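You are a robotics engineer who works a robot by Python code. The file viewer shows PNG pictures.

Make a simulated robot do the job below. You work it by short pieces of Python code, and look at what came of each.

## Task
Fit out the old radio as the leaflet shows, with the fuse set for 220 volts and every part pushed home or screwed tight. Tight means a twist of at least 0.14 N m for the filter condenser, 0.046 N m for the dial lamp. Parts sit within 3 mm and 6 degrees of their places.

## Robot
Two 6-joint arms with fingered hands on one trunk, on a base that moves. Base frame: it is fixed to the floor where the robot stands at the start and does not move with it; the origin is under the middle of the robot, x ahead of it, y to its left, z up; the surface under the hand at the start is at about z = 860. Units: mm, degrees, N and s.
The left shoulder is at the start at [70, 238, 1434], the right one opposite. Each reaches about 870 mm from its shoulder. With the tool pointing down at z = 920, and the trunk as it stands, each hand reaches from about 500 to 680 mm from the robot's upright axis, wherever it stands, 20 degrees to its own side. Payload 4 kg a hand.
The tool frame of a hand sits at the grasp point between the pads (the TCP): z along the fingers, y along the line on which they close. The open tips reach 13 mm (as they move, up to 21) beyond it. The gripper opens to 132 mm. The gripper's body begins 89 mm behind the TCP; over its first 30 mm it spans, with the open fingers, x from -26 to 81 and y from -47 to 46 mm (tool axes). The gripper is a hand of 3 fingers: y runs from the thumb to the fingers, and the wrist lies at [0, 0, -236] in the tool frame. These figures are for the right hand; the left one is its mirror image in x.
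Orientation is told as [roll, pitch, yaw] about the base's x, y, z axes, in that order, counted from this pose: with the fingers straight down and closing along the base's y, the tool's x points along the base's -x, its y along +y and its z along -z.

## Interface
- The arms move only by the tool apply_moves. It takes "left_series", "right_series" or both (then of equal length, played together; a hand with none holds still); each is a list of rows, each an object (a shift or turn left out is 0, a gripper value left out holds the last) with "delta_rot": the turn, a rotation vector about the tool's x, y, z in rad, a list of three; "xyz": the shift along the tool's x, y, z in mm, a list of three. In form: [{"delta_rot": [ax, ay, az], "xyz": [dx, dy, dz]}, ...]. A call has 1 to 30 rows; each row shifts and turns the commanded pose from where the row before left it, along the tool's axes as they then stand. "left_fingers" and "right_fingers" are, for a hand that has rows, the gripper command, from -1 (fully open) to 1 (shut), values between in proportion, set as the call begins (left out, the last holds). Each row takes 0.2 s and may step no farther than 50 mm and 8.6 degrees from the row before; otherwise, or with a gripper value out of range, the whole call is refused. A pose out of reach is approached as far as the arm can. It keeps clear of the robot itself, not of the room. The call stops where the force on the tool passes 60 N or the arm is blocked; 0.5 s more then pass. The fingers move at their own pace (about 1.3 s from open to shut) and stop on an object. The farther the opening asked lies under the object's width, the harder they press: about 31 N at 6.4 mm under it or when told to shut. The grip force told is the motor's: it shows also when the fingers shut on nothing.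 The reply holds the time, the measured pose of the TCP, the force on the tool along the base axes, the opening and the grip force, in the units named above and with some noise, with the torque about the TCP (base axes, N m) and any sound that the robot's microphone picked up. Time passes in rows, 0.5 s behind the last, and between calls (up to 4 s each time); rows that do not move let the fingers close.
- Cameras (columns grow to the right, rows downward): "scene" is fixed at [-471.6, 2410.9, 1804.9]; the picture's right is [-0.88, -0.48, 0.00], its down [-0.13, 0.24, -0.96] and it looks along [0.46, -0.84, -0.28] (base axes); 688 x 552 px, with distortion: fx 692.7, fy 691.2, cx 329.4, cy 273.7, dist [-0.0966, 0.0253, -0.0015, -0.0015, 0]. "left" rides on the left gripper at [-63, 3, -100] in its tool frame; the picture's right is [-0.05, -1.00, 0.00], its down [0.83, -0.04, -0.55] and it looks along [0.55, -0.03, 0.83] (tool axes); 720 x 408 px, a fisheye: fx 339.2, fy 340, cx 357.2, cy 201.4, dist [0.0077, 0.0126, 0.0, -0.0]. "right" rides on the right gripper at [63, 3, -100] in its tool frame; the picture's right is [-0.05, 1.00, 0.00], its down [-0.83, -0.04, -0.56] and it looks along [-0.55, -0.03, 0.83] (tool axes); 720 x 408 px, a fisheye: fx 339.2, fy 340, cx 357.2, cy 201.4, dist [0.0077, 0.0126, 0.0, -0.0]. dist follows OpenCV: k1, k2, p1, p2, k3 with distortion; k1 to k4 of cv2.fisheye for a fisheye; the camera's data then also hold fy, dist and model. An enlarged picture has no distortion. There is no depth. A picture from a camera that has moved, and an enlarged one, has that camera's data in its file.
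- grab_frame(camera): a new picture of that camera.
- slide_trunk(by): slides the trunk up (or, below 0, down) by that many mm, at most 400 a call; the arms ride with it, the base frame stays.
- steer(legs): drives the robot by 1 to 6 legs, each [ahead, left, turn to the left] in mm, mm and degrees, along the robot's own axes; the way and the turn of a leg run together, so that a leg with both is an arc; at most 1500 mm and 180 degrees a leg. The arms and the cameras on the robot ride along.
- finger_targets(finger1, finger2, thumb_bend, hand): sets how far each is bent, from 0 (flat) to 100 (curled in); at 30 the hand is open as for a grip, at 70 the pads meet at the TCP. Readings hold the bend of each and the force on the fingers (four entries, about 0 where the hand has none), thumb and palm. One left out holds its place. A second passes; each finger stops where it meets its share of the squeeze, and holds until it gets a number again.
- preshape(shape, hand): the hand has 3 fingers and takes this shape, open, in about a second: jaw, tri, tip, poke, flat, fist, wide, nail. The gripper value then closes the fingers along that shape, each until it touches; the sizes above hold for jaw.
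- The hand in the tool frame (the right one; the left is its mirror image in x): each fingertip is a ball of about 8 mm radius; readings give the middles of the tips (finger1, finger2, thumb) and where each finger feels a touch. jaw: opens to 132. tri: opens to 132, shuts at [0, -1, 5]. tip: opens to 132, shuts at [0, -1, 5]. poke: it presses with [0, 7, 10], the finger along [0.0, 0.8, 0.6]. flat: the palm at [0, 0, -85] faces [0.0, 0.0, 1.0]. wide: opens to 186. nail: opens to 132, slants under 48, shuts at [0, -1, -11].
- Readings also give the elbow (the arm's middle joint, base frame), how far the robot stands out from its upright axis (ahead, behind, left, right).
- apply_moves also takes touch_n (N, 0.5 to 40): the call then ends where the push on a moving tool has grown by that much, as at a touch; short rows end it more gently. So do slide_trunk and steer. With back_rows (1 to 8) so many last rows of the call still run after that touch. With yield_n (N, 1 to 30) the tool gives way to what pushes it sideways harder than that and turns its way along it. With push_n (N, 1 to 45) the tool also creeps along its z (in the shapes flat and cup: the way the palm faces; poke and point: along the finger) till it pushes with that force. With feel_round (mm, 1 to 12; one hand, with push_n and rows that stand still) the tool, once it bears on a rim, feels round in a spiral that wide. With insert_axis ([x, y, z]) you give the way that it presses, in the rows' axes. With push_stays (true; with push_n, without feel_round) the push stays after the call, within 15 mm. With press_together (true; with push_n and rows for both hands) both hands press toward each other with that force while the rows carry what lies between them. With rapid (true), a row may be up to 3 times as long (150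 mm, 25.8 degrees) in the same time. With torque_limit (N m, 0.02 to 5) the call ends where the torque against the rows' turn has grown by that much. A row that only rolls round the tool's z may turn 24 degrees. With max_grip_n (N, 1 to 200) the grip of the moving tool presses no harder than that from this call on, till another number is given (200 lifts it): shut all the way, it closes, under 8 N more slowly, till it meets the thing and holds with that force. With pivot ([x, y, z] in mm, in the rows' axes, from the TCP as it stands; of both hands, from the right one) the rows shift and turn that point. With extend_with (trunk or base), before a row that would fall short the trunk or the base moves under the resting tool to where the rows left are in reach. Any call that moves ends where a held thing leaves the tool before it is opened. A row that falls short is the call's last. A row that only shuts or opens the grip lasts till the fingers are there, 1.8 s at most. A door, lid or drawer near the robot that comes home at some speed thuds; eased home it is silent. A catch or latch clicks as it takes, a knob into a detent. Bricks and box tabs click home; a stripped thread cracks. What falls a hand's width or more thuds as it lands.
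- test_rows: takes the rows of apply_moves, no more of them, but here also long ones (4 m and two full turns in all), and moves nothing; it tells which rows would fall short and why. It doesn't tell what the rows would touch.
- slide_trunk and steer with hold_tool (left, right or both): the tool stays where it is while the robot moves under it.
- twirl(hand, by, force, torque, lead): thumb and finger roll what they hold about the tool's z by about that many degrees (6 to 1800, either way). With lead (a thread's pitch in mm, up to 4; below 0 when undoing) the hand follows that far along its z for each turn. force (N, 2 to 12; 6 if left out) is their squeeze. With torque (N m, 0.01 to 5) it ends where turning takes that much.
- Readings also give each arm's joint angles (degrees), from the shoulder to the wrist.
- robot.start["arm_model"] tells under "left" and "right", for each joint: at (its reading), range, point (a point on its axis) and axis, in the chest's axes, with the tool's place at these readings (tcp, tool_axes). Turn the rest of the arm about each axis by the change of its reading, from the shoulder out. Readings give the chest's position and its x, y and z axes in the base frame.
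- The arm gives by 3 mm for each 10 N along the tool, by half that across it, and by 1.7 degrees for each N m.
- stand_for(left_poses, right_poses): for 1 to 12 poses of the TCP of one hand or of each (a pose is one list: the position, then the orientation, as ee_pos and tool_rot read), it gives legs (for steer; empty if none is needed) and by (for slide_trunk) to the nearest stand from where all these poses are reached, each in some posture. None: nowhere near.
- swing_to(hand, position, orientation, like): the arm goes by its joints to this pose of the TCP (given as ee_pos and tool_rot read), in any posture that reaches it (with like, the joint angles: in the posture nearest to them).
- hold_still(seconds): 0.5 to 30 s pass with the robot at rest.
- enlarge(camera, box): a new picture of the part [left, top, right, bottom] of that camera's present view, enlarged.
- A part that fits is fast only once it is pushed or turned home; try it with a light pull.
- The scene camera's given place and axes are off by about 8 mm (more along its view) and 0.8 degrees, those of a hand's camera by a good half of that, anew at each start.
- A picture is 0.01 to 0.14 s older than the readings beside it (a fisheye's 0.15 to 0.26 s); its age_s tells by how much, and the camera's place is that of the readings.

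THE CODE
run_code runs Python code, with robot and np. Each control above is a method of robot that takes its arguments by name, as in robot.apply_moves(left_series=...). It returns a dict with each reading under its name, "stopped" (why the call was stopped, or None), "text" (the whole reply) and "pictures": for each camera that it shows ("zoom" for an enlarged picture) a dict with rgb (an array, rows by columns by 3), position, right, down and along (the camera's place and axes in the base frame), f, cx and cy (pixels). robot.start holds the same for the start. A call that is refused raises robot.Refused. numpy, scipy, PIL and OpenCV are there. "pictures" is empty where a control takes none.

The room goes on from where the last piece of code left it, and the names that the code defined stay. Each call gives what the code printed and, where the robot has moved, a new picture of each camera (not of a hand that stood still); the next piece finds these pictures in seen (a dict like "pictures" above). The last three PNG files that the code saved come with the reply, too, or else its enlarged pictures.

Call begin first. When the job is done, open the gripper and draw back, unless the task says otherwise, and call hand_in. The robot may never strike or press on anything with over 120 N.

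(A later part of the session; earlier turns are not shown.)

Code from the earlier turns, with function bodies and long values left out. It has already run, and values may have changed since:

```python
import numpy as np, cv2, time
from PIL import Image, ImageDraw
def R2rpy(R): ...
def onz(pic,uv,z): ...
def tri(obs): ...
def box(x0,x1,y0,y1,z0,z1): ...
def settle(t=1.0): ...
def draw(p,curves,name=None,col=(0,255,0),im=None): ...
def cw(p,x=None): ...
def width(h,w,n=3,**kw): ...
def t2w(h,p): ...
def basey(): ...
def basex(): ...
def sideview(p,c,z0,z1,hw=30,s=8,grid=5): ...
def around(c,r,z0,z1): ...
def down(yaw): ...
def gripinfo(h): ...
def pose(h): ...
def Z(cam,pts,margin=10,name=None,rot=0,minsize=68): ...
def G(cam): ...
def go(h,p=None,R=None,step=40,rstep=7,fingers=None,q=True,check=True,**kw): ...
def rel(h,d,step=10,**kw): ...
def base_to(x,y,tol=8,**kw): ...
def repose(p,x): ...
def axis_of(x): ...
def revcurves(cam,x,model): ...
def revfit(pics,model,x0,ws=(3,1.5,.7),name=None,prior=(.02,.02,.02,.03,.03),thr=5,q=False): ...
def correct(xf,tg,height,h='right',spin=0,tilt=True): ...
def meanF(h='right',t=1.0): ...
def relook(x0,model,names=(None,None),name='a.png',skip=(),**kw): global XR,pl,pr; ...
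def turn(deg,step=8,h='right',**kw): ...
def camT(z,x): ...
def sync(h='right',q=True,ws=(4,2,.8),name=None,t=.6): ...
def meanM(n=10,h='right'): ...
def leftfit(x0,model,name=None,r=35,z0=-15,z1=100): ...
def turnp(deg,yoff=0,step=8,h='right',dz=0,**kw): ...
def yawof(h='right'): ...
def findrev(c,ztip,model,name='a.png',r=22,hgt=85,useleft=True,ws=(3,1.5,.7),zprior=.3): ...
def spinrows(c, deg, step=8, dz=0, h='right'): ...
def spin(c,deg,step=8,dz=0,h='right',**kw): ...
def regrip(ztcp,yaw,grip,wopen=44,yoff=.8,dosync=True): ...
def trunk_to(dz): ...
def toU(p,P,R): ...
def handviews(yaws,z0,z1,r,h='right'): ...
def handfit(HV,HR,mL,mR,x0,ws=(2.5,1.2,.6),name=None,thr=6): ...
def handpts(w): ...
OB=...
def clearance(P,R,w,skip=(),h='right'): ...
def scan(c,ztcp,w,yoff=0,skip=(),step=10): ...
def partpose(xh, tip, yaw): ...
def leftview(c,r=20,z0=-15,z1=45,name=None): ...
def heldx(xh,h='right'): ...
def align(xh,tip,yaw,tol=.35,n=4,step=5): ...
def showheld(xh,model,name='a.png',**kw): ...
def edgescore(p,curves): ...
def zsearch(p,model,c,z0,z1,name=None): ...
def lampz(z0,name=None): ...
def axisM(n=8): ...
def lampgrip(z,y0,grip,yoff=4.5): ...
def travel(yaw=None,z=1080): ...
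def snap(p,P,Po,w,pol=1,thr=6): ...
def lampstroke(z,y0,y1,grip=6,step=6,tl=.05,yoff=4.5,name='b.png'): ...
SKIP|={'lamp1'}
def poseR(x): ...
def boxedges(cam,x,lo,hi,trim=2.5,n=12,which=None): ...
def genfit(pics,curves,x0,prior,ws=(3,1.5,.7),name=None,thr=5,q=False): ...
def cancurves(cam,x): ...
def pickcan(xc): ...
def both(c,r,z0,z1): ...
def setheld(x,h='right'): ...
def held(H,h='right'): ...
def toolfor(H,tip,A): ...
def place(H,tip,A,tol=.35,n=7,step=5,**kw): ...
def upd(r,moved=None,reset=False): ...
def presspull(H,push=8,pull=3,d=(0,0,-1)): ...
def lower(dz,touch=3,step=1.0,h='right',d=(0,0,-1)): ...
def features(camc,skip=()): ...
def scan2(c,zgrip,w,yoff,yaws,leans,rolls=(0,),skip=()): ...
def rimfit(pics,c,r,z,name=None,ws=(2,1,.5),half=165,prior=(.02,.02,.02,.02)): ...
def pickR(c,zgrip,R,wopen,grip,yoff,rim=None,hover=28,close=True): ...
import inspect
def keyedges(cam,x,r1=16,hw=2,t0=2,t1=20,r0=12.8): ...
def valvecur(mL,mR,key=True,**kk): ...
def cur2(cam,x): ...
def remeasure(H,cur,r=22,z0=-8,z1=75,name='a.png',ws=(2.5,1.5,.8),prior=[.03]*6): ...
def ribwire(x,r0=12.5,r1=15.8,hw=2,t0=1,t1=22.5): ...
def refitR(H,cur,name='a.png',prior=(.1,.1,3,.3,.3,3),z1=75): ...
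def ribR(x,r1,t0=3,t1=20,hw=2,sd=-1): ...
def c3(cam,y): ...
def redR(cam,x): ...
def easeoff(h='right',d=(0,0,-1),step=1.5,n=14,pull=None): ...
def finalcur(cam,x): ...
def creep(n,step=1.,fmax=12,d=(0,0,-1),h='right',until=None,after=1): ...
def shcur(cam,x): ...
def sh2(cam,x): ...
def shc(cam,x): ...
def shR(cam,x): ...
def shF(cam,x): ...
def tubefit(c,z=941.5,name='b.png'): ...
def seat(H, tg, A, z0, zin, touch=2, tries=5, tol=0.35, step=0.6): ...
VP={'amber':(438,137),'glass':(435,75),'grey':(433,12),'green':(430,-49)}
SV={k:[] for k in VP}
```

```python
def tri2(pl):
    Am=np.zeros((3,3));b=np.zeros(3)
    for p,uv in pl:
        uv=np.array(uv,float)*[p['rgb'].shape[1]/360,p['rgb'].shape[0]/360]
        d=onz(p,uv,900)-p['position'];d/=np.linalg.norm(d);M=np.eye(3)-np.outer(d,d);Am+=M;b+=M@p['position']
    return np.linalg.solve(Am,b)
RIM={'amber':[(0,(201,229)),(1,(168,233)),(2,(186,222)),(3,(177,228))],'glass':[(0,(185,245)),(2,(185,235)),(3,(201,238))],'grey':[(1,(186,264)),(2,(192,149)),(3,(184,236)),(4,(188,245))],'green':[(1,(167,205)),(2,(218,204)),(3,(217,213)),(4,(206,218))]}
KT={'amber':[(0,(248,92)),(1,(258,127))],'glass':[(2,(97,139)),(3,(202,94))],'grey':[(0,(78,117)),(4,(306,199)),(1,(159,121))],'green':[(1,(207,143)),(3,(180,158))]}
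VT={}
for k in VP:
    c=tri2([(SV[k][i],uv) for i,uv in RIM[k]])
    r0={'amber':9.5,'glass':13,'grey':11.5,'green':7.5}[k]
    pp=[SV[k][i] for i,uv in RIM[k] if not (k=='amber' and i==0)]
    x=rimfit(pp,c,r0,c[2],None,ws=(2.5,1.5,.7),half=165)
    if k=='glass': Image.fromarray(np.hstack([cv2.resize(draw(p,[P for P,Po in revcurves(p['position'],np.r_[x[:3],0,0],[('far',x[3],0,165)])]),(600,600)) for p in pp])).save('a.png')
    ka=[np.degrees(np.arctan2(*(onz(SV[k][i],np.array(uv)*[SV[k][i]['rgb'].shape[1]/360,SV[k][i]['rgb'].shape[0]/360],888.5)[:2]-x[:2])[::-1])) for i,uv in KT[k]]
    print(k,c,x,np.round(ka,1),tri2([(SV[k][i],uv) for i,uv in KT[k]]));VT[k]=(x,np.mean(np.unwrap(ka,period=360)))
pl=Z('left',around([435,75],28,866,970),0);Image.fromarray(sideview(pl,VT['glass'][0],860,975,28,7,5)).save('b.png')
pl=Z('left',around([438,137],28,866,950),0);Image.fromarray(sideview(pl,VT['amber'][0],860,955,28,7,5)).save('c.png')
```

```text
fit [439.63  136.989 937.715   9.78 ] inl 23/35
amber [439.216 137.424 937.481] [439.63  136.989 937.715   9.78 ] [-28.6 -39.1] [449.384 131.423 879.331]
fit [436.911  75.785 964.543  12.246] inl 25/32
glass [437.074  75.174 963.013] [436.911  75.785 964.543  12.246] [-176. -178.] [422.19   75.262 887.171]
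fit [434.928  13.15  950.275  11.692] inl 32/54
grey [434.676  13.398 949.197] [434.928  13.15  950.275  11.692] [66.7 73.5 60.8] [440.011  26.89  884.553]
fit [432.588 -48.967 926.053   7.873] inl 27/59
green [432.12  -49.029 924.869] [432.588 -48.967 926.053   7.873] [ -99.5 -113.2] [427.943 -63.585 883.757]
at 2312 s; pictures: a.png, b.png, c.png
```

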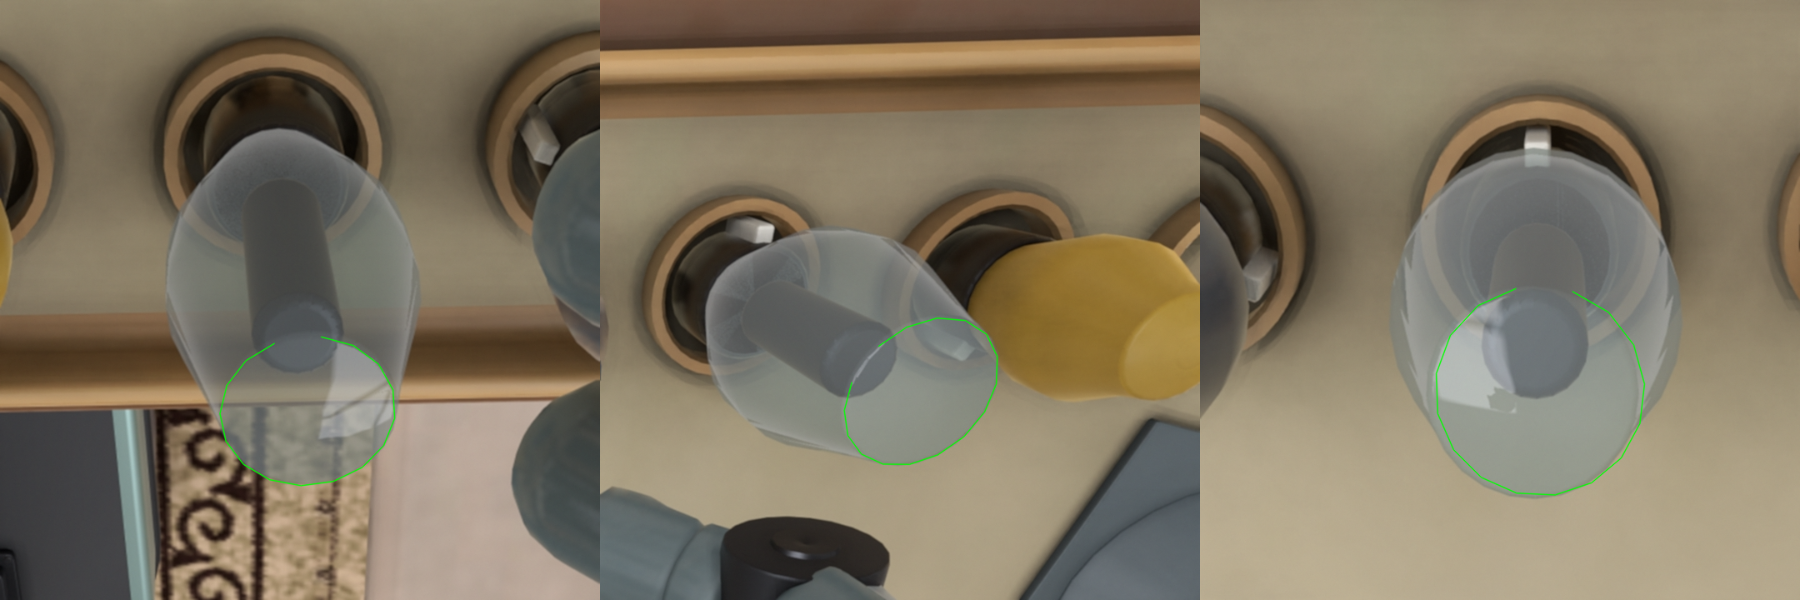

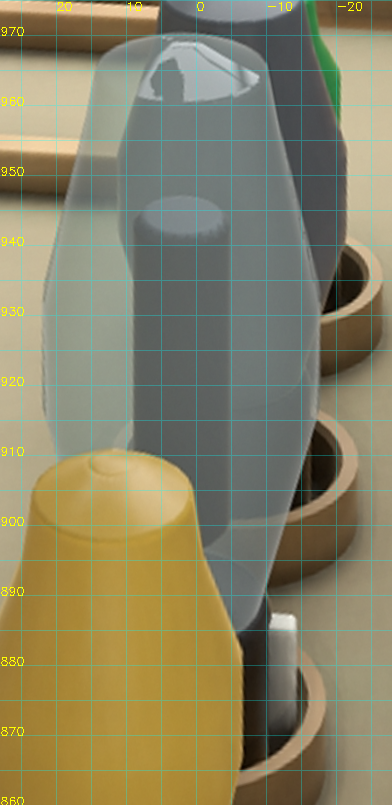

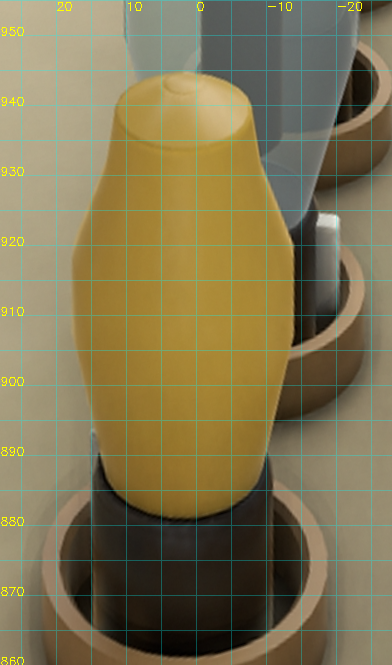

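```python
ya=list(range(-180,181,15))
print('blue');scan2((-55.9,0),72,42,1,ya,(0,))
OB['blue']=('cyl',-55.9,0,20,103)
print('amber');scan2((0,-199.5),67,20,2,ya,(0,))
OB['amber']=('cyl',0,-199.5,16,77)
print('grey');scan2((-55.9,-167.6),78,28,2,ya,(0,));scan2((-55.9,-167.6),62,40,2,ya,(0,))
print('green (no grey)');scan2((-85.8,-217.5),55,18,2,ya,(0,))
OB['grey']=('cyl',-55.9,-167.6,18.5,89)
print('green (with grey)');scan2((-85.8,-217.5),55,18,2,ya,(0,))
for k in ('blue','amber','grey'): del OB[k]
```

```text
blue
roll 0 lean 0 w 42 -180:-4.9co1 -165:-8.3co1 -150:-5.5co1 -135:-2.9re1 -120:-8.8re1 -105:-8.8re1 -90:-6.5re1 -75:-8.8re1 -60:-7.6re1 -45:-0.5re1 -30:5.8co1 -15:0.3co1 0:-2.4co1 15:0.4co1 30:6.0co1 45:9.4re1 60:1.4re1 75:-4.6re1 90:-6.4re1 105:-3.1re1 120:3.6re1 135:0.3co1 150:-5.7co1 165:-8.3co1 180:-4.9co1
amber
roll 0 lean 0 w 20 -180:-2.0co2 -165:-1.0co2 -150:1.4co2 -135:4.3ple -120:6.2ple -105:9.0ple -90:8.0co2 -75:2.7co2 -60:-1.8co2 -45:-4.3co2 -30:-5.0co2 -15:-4.5co2 0:-3.5co2 15:-4.8co2 30:-5.0co2 45:-3.8co2 60:-0.8co2 75:4.3co2 90:9.3co2 105:8.1ple 120:5.5ple 135:3.9co2 150:0.6co2 165:-1.4co2 180:-2.0co2
grey
roll 0 lean 0 w 28 -180:3.3co2 -165:6.0co2 -150:7.2amr -135:7.8amr -120:6.9co2 -105:7.3co2 -90:7.6amr -75:7.2co2 -60:7.0co2 -45:1.0co2 -30:-1.2co2 -15:-0.6co2 0:0.4co2 15:-1.4co2 30:-0.0co2 45:4.2co2 60:12.3co2 75:8.3co2 90:7.5co2 105:8.4co2 120:10.8co2 135:14.3co2 150:8.1co2 165:4.1co2 180:3.3co2
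roll 0 lean 0 w 40 -180:-8.5co2 -165:-5.4co2 -150:-4.9amr -135:-4.7amr -120:-4.7co2 -105:-7.9co2 -90:-6.2co2 -75:-8.0co2 -60:-7.1co2 -45:-5.2co2 -30:-9.5co2 -15:-9.5co2 0:-9.5co2 15:-9.5co2 30:-9.3co2 45:1.2co2 60:1.5amr 75:-1.1co2 90:-4.2co2 105:-2.9co2 120:0.7co2 135:6.3co2 150:-2.1co2 165:-8.1co2 180:-8.5co2
green (no grey)
roll 0 lean 0 w 18 -180:15.1la2 -165:14.3la2 -150:11.4tro -135:9.7tro -120:10.2tro -105:12.1tro -90:10.3tro -75:9.5tro -60:12.7tro -45:16.5tro -30:20.3tro -15:19.4la2 0:20.5la2 15:23.4la2 30:22.6tro 45:18.5tro 60:15.4tro 75:13.8tro 90:15.0tro 105:18.4tro 120:16.8la2 135:14.3la2 150:15.0la2 165:17.1la2 180:15.1la2
green (with grey)
roll 0 lean 0 w 18 -180:4.9gry -165:12.6gry -150:11.4tro -135:9.7tro -120:10.2tro -105:12.1tro -90:4.7gry -75:-2.6gry -60:-9.5gry -45:-9.5gry -30:-7.8gry -15:-9.5gry 0:-6.6gry 15:0.1gry 30:8.4gry 45:17.3gry 60:15.4tro 75:13.8tro 90:15.0tro 105:9.7gry 120:0.7gry 135:-6.9gry 150:-9.1gry 165:-4.4gry 180:4.9gry
at 2312 s; pictures: none, as the robot has not moved
```

```python
c=VT['glass'][0][:2]
go('right',[c[0]+5,c[1],1030],down(45))
pickR(c,937,down(45),48,14,1.0,rim=(12.25,964.3),hover=40)
r=rel('right',[0,0,12],2);settle(.6);gripinfo('right');print(meanF())
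p1=Z('left',around(c,30,866,990),0,'a.png');settle(4);p2=Z('left',around(c,30,866,990),0,'c.png');gripinfo('right')
```

```text
fit [438.899  75.169 964.302  12.252] inl 11/12
shift [ 1.988 -0.616]
fit [437.254  75.216 964.308  12.256] inl 9/12
shift [-1.645  0.047]
w 30.1 g 13.6 ff [6.2, 7.2, 0.0, 0.0, 13.1, 0.1] tips [[12.1, 24.4, 4.8], [-11.4, 24.1, 6.3], [0.6, -22.3, 3.7]]
[ 0.21  0.03 -0.35]
w 30.1 g 14.0 ff [6.2, 7.0, 0.0, 0.0, 13.1, 0.1] tips [[12.1, 24.4, 4.8], [-11.4, 24.1, 6.3], [0.6, -22.3, 3.7]]
[ 0.07  0.03 -0.46]
w 30.1 g 14.2 ff [6.1, 7.0, 0.0, 0.0, 13.1, 0.0] tips [[12.1, 24.4, 4.8], [-11.4, 24.1, 6.3], [0.6, -22.3, 3.7]]
at 2334 s; pictures: scene, right, b.png, a.png, c.png
```

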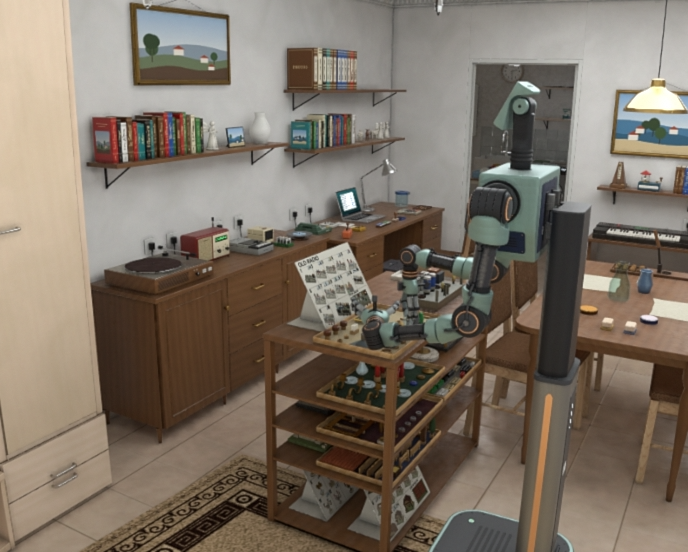

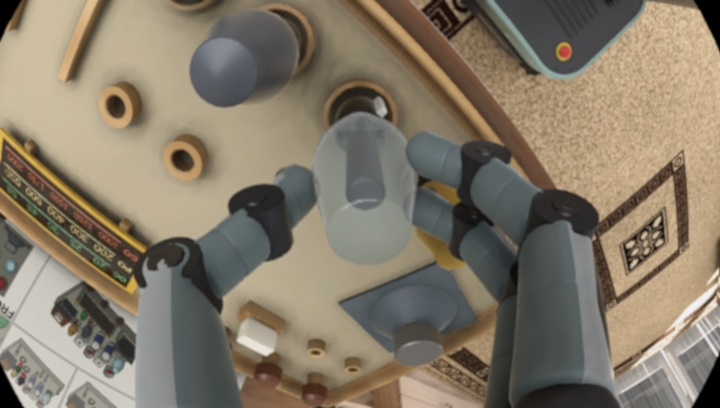

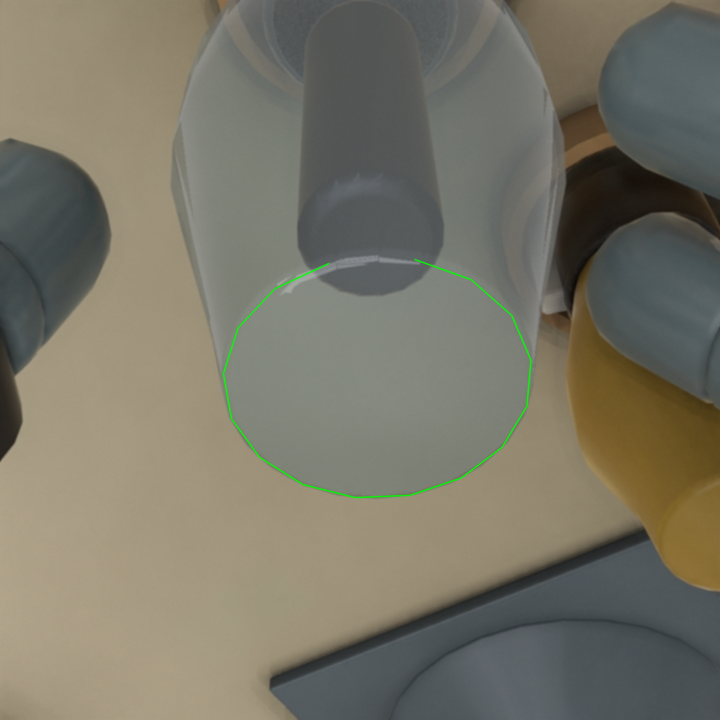

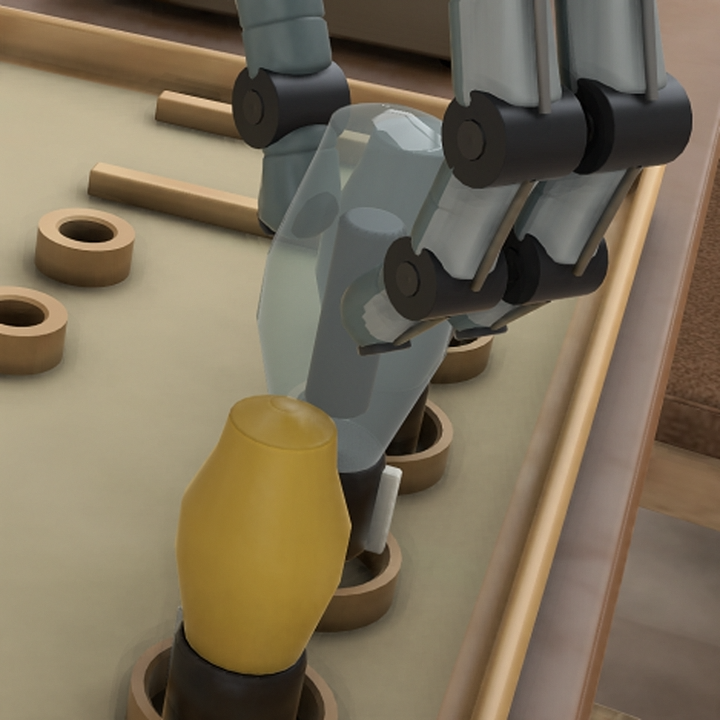

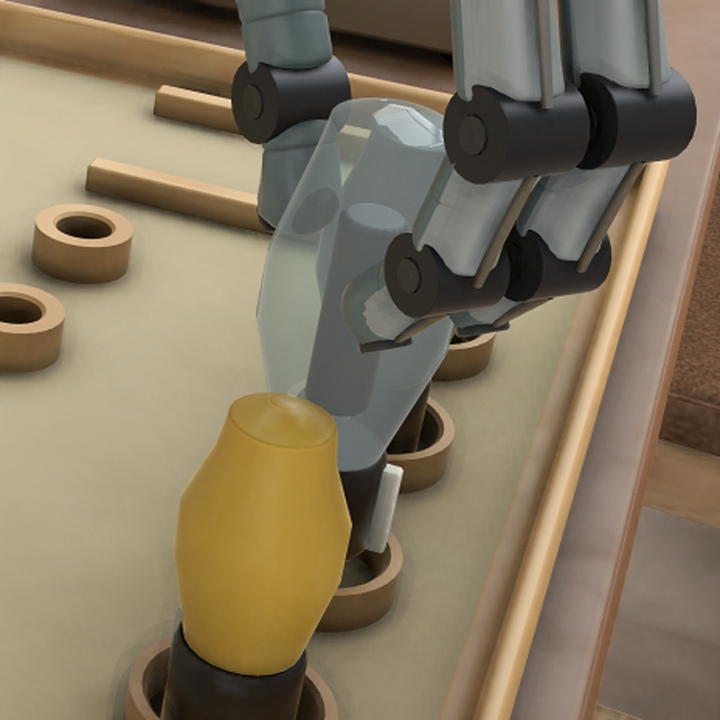

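```python
r=rel('right',[0,0,100],10);P,R=pose('right')
go('right',[basex()+555,basey()-310,P[2]],down(45));travel(-28,1085);settle(.7);gripinfo('right')
P,R=pose('right')
pl=Z('left',t2w('right',box(-25,25,-25,25,-35,85)),0);pr=Z('right',t2w('right',box(-22,22,-22,22,-30,78)),0)
gL=[('sil',12.5,3,21),('near',12.2,0,60),('sil',6.8,40,62),('cone',12.6,27,18.6,47)]
gR=[('near',12.2,0,50),('far',12.25,98.5,100),('sil',12.5,3,10),('far',6.8,78,80)]
glcur=valvecur(gL,gR,t0=3,t1=20)
x=genfit([pr,pl],glcur,np.r_[P+R@[0,1,74],0,0,110],[.05,.05,.05,.05,.05,.01],ws=(4,2.5,1.5,.8),name='a.png')
H=setheld(x);keyrel=x[5]-yawof();print(H[0],'key-yaw',keyrel)
Image.fromarray(sideview(pl,x[:2],x[2]-5,x[2]+110,24,7,5)).save('b.png');print(x[2])
```

```text
w 30.1 g 13.9 ff [6.1, 7.6, 0.0, 0.1, 13.6, 0.0] tips [[12.1, 23.4, 4.7], [-12.4, 22.8, 4.1], [-0.3, -24.1, 4.2]]
fit [ 496.552   46.326 1009.517   -0.249    0.829  104.902] inl 119/168
[-0.731  2.157 75.008] key-yaw 132.75035244914926
1009.5165434112623
at 2341 s; pictures: scene, right, a.png, b.png
```

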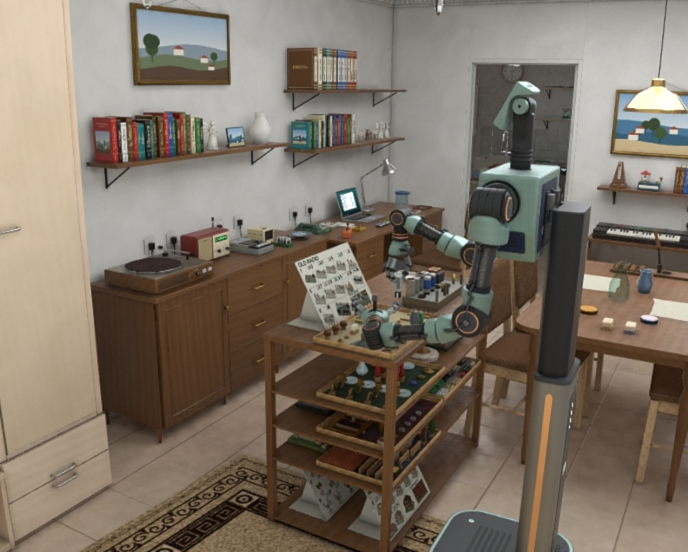

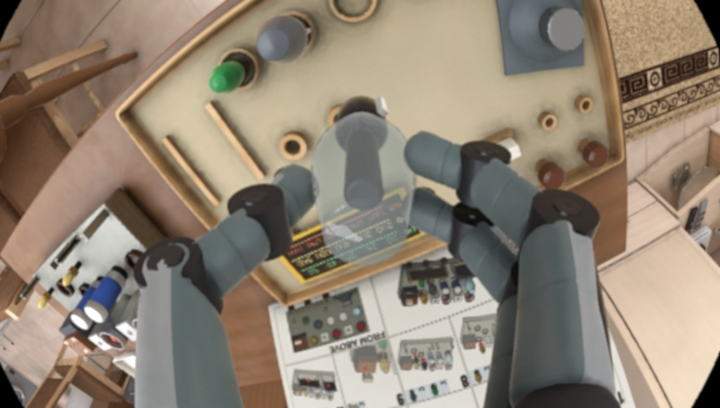

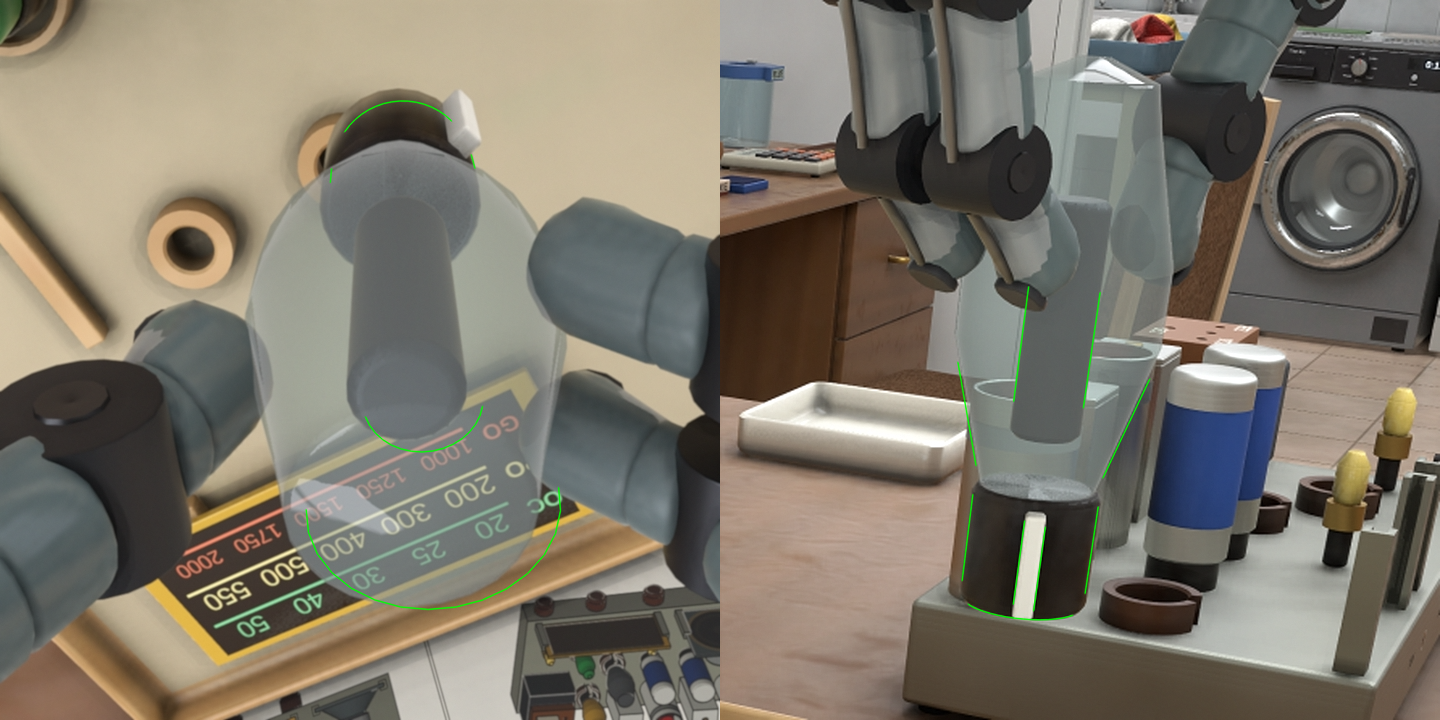

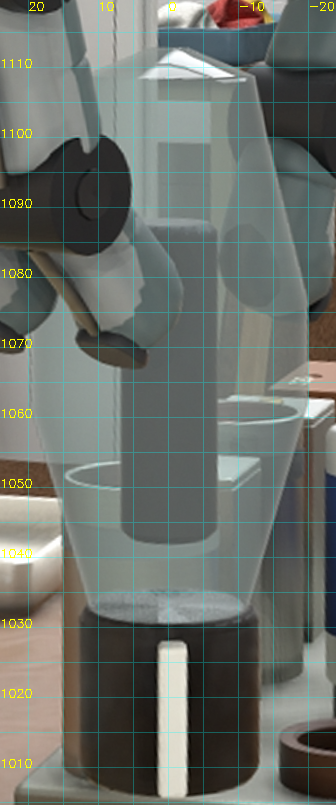

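```python
travel(177.8-keyrel,1085);base_to(-25,-15);sync()
tg=cw([-55.9,0,0]);A=poseR([0,0,0,0,0,177.8])
xx=held(H);print(xx)
P1,R1=toolfor(H,tg+[0,0,92],A);go('right',P1,R1)
gR=[('near',12.2,0,45),('far',12.25,98.5,80),('sil',12.5,3,10),('far',6.5,77,70),('sil',6.8,40,70)]
glcur=valvecur(gL,gR,t0=3,t1=20)
H,pics=remeasure(H,glcur,r=24,z1=108,ws=(4,2.5,1.5,.8),prior=[.03]*5+[1]);print(held(H)[:3]-tg,held(H)[3:]);gripinfo('right')
```

```text
base [-25.6, -18.3, 0.1]
[ 529.161 -328.603 1011.295   -0.605   -0.023  177.355]
fit [ 528.221 -315.095  993.032    1.286    0.118  177.68 ] inl 117/209
change [-0.73 -1.46 -2.07  1.4   0.16 -0.05]
[-0.197 -2.008 88.932] [  1.286   0.118 177.68 ]
w 30.1 g 13.8 ff [6.3, 7.5, 0.0, 0.1, 13.5, 0.1] tips [[12.1, 23.4, 4.7], [-12.4, 22.8, 4.1], [-0.3, -24.1, 4.2]]
at 2350 s; pictures: scene, right, left, a.png
```

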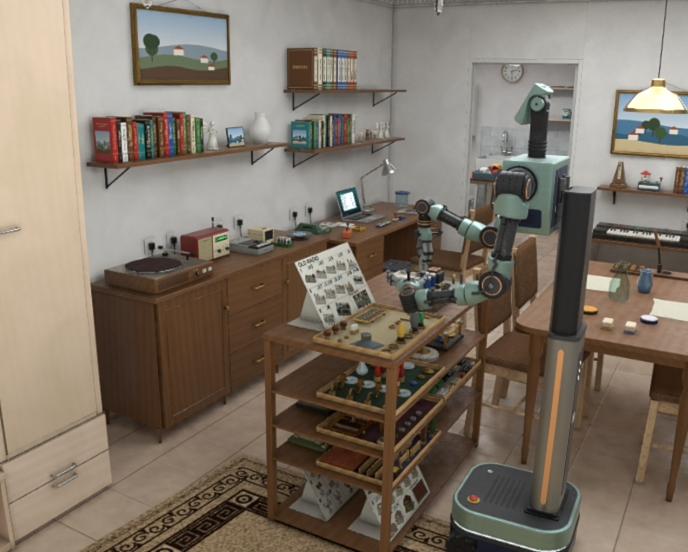

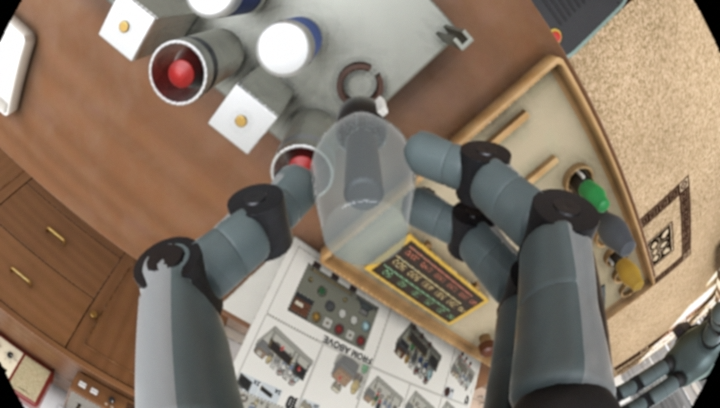

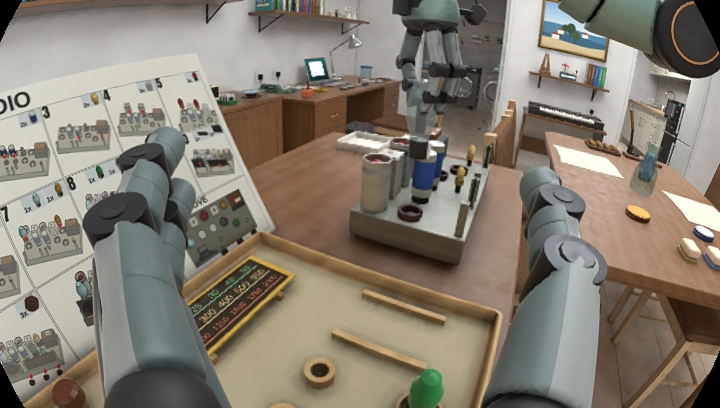

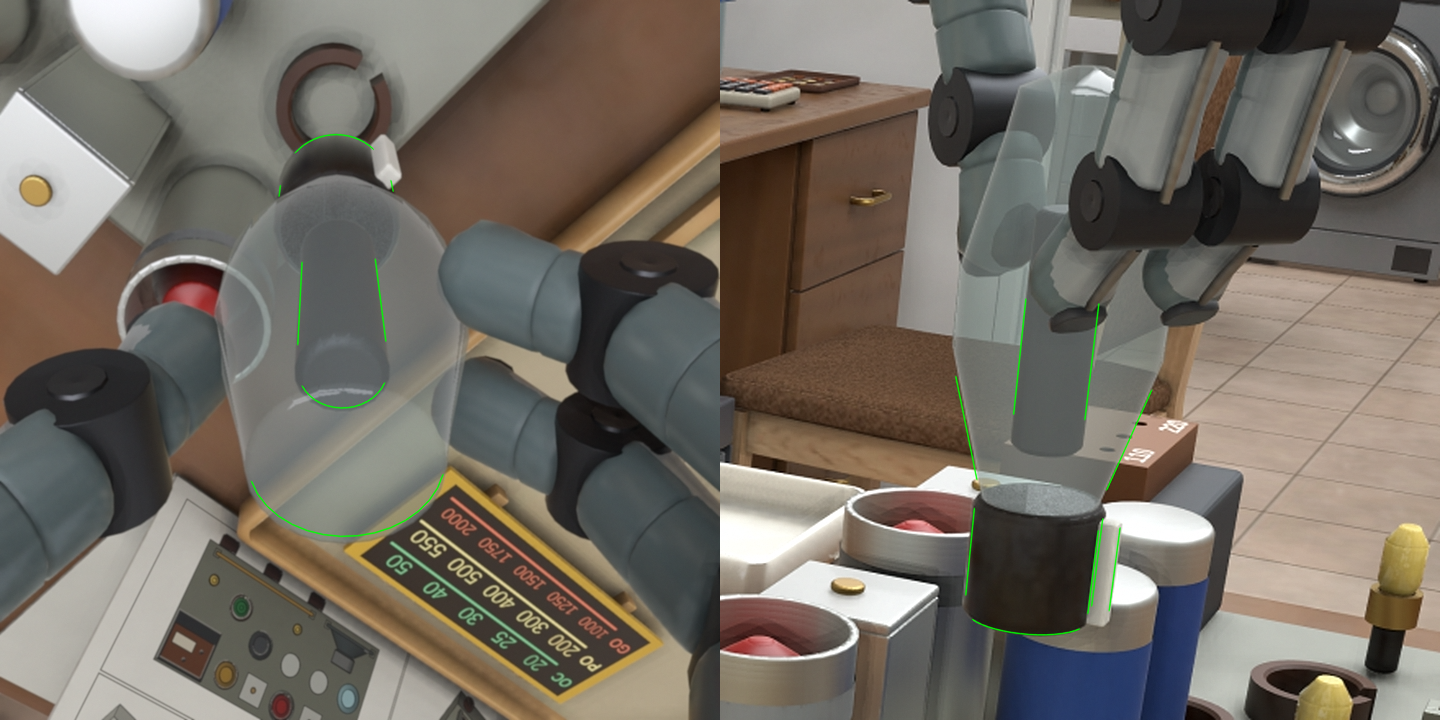

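```python
P1,R1=toolfor(H,tg,A);print(R2rpy(R1),[clearance(P1,R1,w) for w in (32,42,48)])
place(H,tg+[0,0,60],A,tol=1,n=1,step=5,touch_n=3)
place(H,tg+[0,0,28],A,tol=1,n=1,step=4,touch_n=3)
H,pics=remeasure(H,glcur,r=24,z1=108,ws=(2,1.2,.7),prior=[.03]*5+[1],name='b.png');print(held(H)[:3]-tg,held(H)[3:])
place(H,tg+[0,0,13],A,tol=.3,n=4,step=3,touch_n=2)
r=lower(6,2.5,.6);sync();print(held(H)[:3]-tg,meanF());gripinfo('right')
def look(H,cur,tg,r=22,z1=45,name='a.png'):
    pics=both(tg,r,0,z1);x=held(H)
    Image.fromarray(np.hstack([draw(p,[P for P,Po in cur(p['position'],x)]+(ribwire(x) if i==0 else [])) for i,p in enumerate(pics)])).save(name);return pics
pics=look(H,glcur,tg)
```

```text
[-0.104 -0.493 45.098] [(10.4, 'red1'), (9.1, 'red1'), (8.4, 'coil1')]
placed [-0.733  1.235  0.639] [  0.187   0.087 177.521] 0
placed [0.017 1.09  0.464] [ -0.122  -0.211 177.967] 0
fit [ 528.763 -313.266  933.395   -0.606    1.067  177.96 ] inl 122/184
change [ 0.32 -1.17  0.81 -0.49  1.27 -0.  ]
[ 0.346 -0.179 29.295] [ -0.606   1.067 177.96 ]
placed [-0.152  0.199 -0.148] [ -0.039   0.006 177.848] 1
moved [-0.5 -0.3 -3. ] F [0.0, -0.6, -0.1] stop stopped in row 9 (right hand): the force on the tool changed
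[-0.067 -0.057 10.583] [-0.22  0.13 -0.82]
w 29.7 g 13.5 ff [6.5, 7.2, 0.1, 0.0, 13.1, 0.0] tips [[11.5, 23.8, 4.7], [-12.3, 22.7, 5.5], [0.3, -23.0, 3.8]]
at 2364 s; pictures: scene, right, b.png, a.png
```

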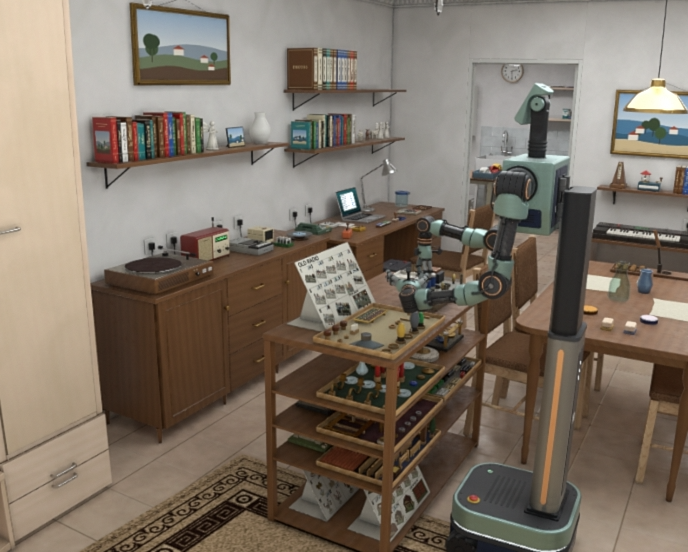

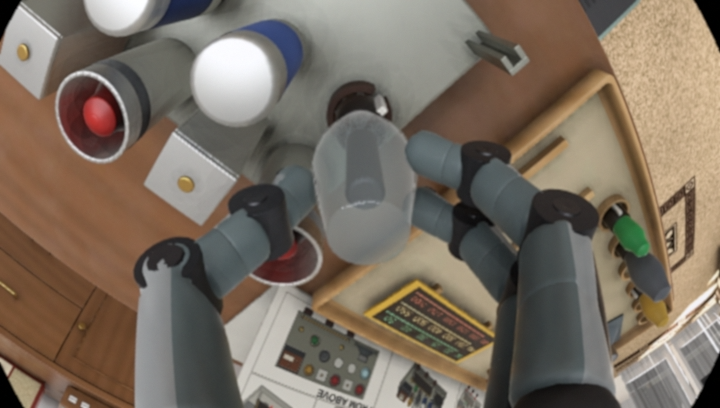

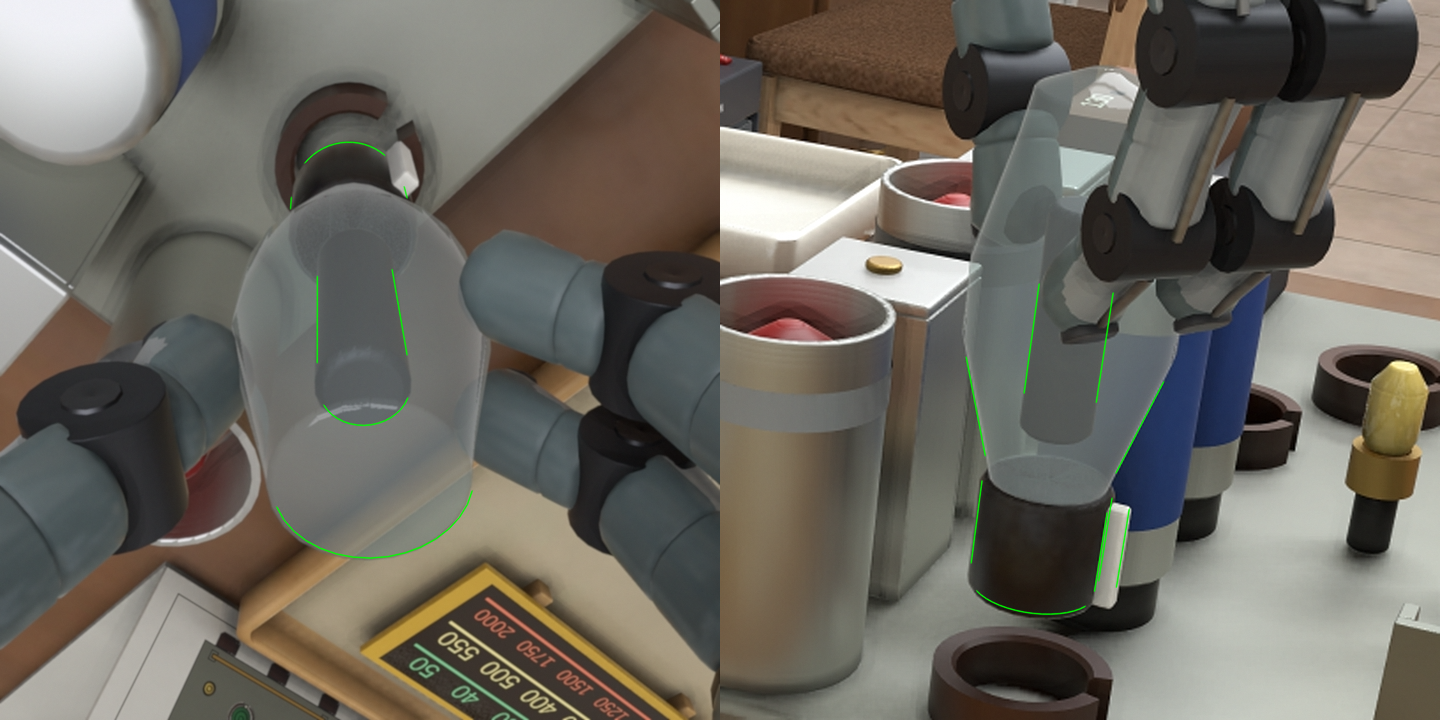

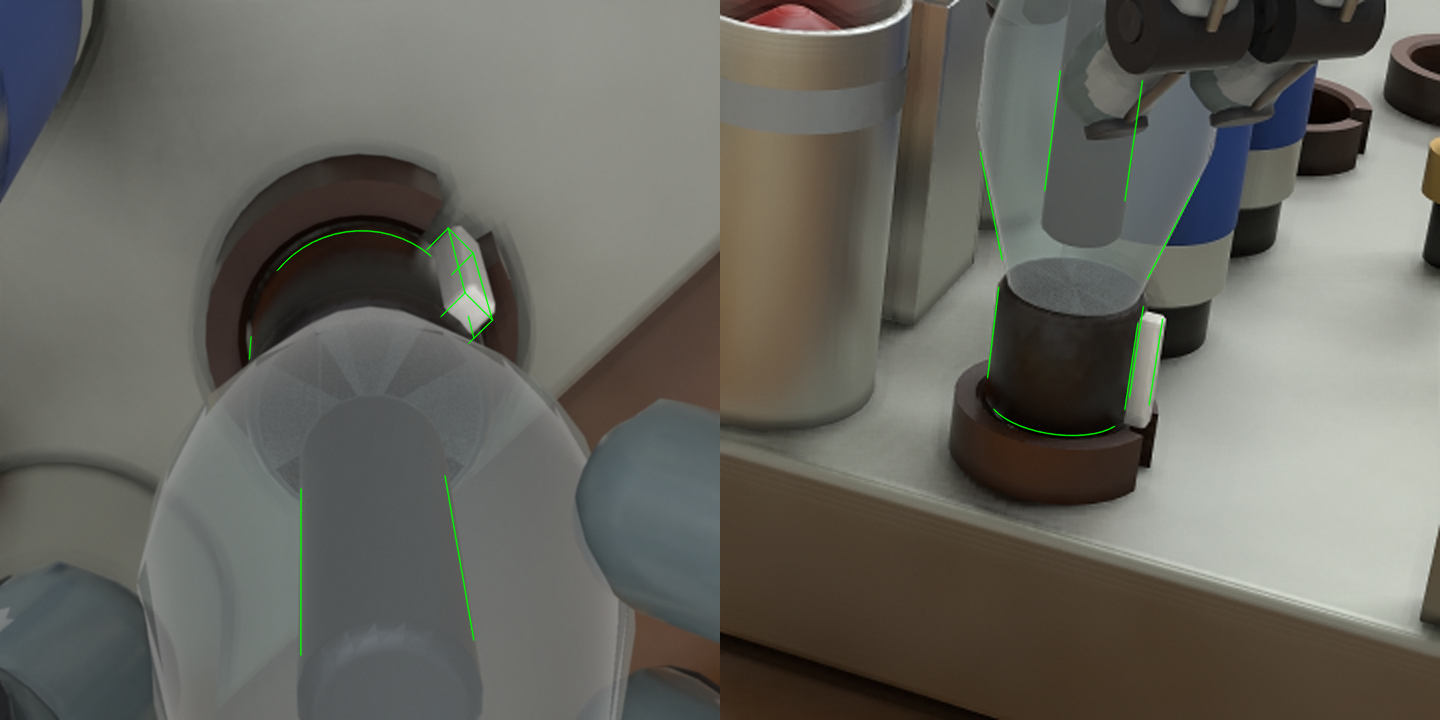

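```python
creep(8,1,6);sync();print(held(H)[:3]-tg);pics=look(H,glcur,tg)
```

```text
0 [-0.2  0.1  2.5] z 990.7 w 29.7
1 [ 0.3 -0.4  3.1] z 990.7 w 29.7
2 [0.1 0.1 3.9] z 990.4 w 29.8
3 [-0.1 -0.3  4.5] z 989.4 w 29.8
4 [-0.1  0.   4.8] z 987.3 w 29.8
5 [-0.2 -0.2  5.5] z 987.1 w 29.8
6 [-0.4 -0.3  7. ] z 986.8 w 29.8
[0.305 0.353 6.511]
at 2374 s; pictures: scene, right, a.png
```

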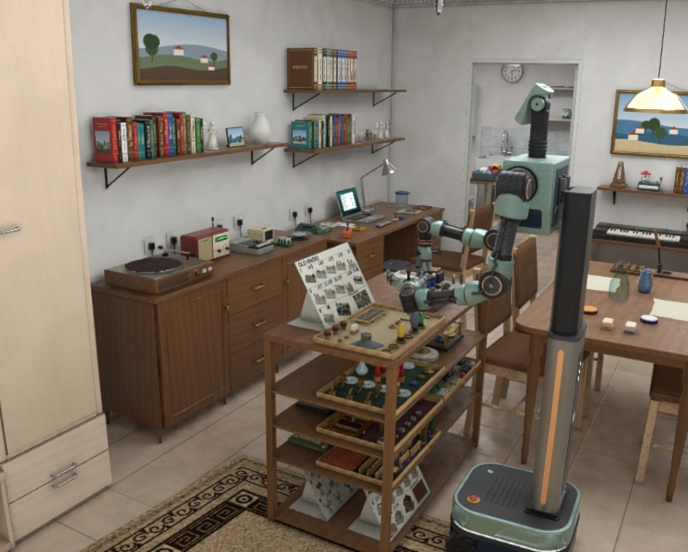

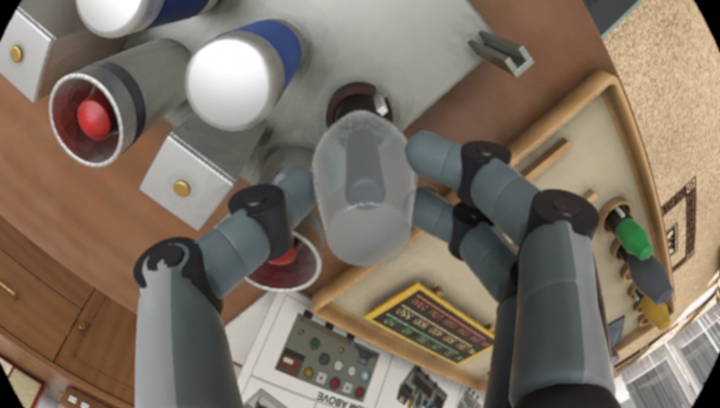

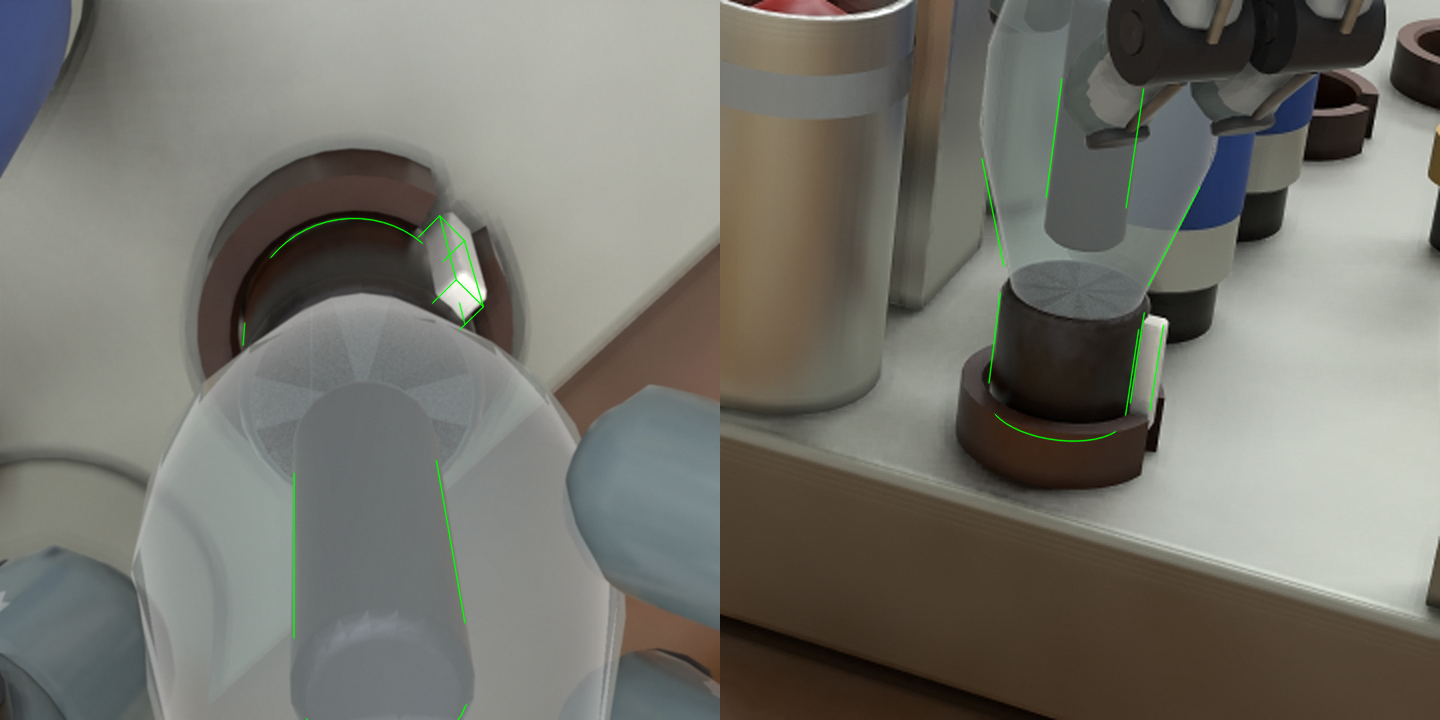

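```python
ok=creep(14,1.4,21,until='snap',after=1);sync();print(ok,held(H)[:3]-tg);gripinfo('right')
if ok:
    F=easeoff(pull=1.5,n=14);gripinfo('right');sync();print(held(H)[:3]-tg)
    width('right',44,5);rel('right',[0,0,60],6,touch_n=4)
    pics=both(tg,24,0,108)
    x=genfit(pics,glcur,np.r_[tg+[0,0,.7],0,0,177.8],[.1,.1,.05,.1,.1,.05],ws=(1.5,1,.6),name='a.png',thr=3);print(x[:3]-tg)
    OB['blue']=('cyl',-55.9,0,20,104);SKIP.add('blue')
```

```text
0 [-0.1  0.1  9. ] z 986.3 w 29.8
1 [-0.  -0.  10.4] z 984.9 w 30.1
2 [ 0.2 -0.  11.6] z 984.7 w 30.1
3 [-0.4  0.1 13.2] z 984.5 w 30.3
4 [ 0.   0.3 14.5] z 984.1 w 30.3
   ** t=2380.3 heard: snap
5 [-0.5  0.3 11. ] z 981.4 w 30.3
6 [-0.6  0.1 12.6] z 980.9 w 30.3
True [1.471 0.771 0.287]
w 30.3 g 13.9 ff [9.4, 9.1, 0.0, 0.0, 16.3, 0.0] tips [[11.5, 23.8, 4.7], [-12.1, 22.9, 4.6], [-0.5, -23.8, 3.6]]
eased 7 [ 1.1  1.3 -3. ]
w 29.1 g 13.5 ff [5.9, 7.2, 0.0, 0.0, 13.0, 0.0] tips [[11.9, 23.4, 4.4], [-12.1, 22.9, 4.6], [-1.0, -24.3, 4.5]]
[0.421 0.203 1.648]
fit [ 528.557 -312.952  905.763    0.427   -0.114  178.339] inl 124/159
[0.14  0.134 1.663]
at 2398 s; pictures: scene, right, a.png
```

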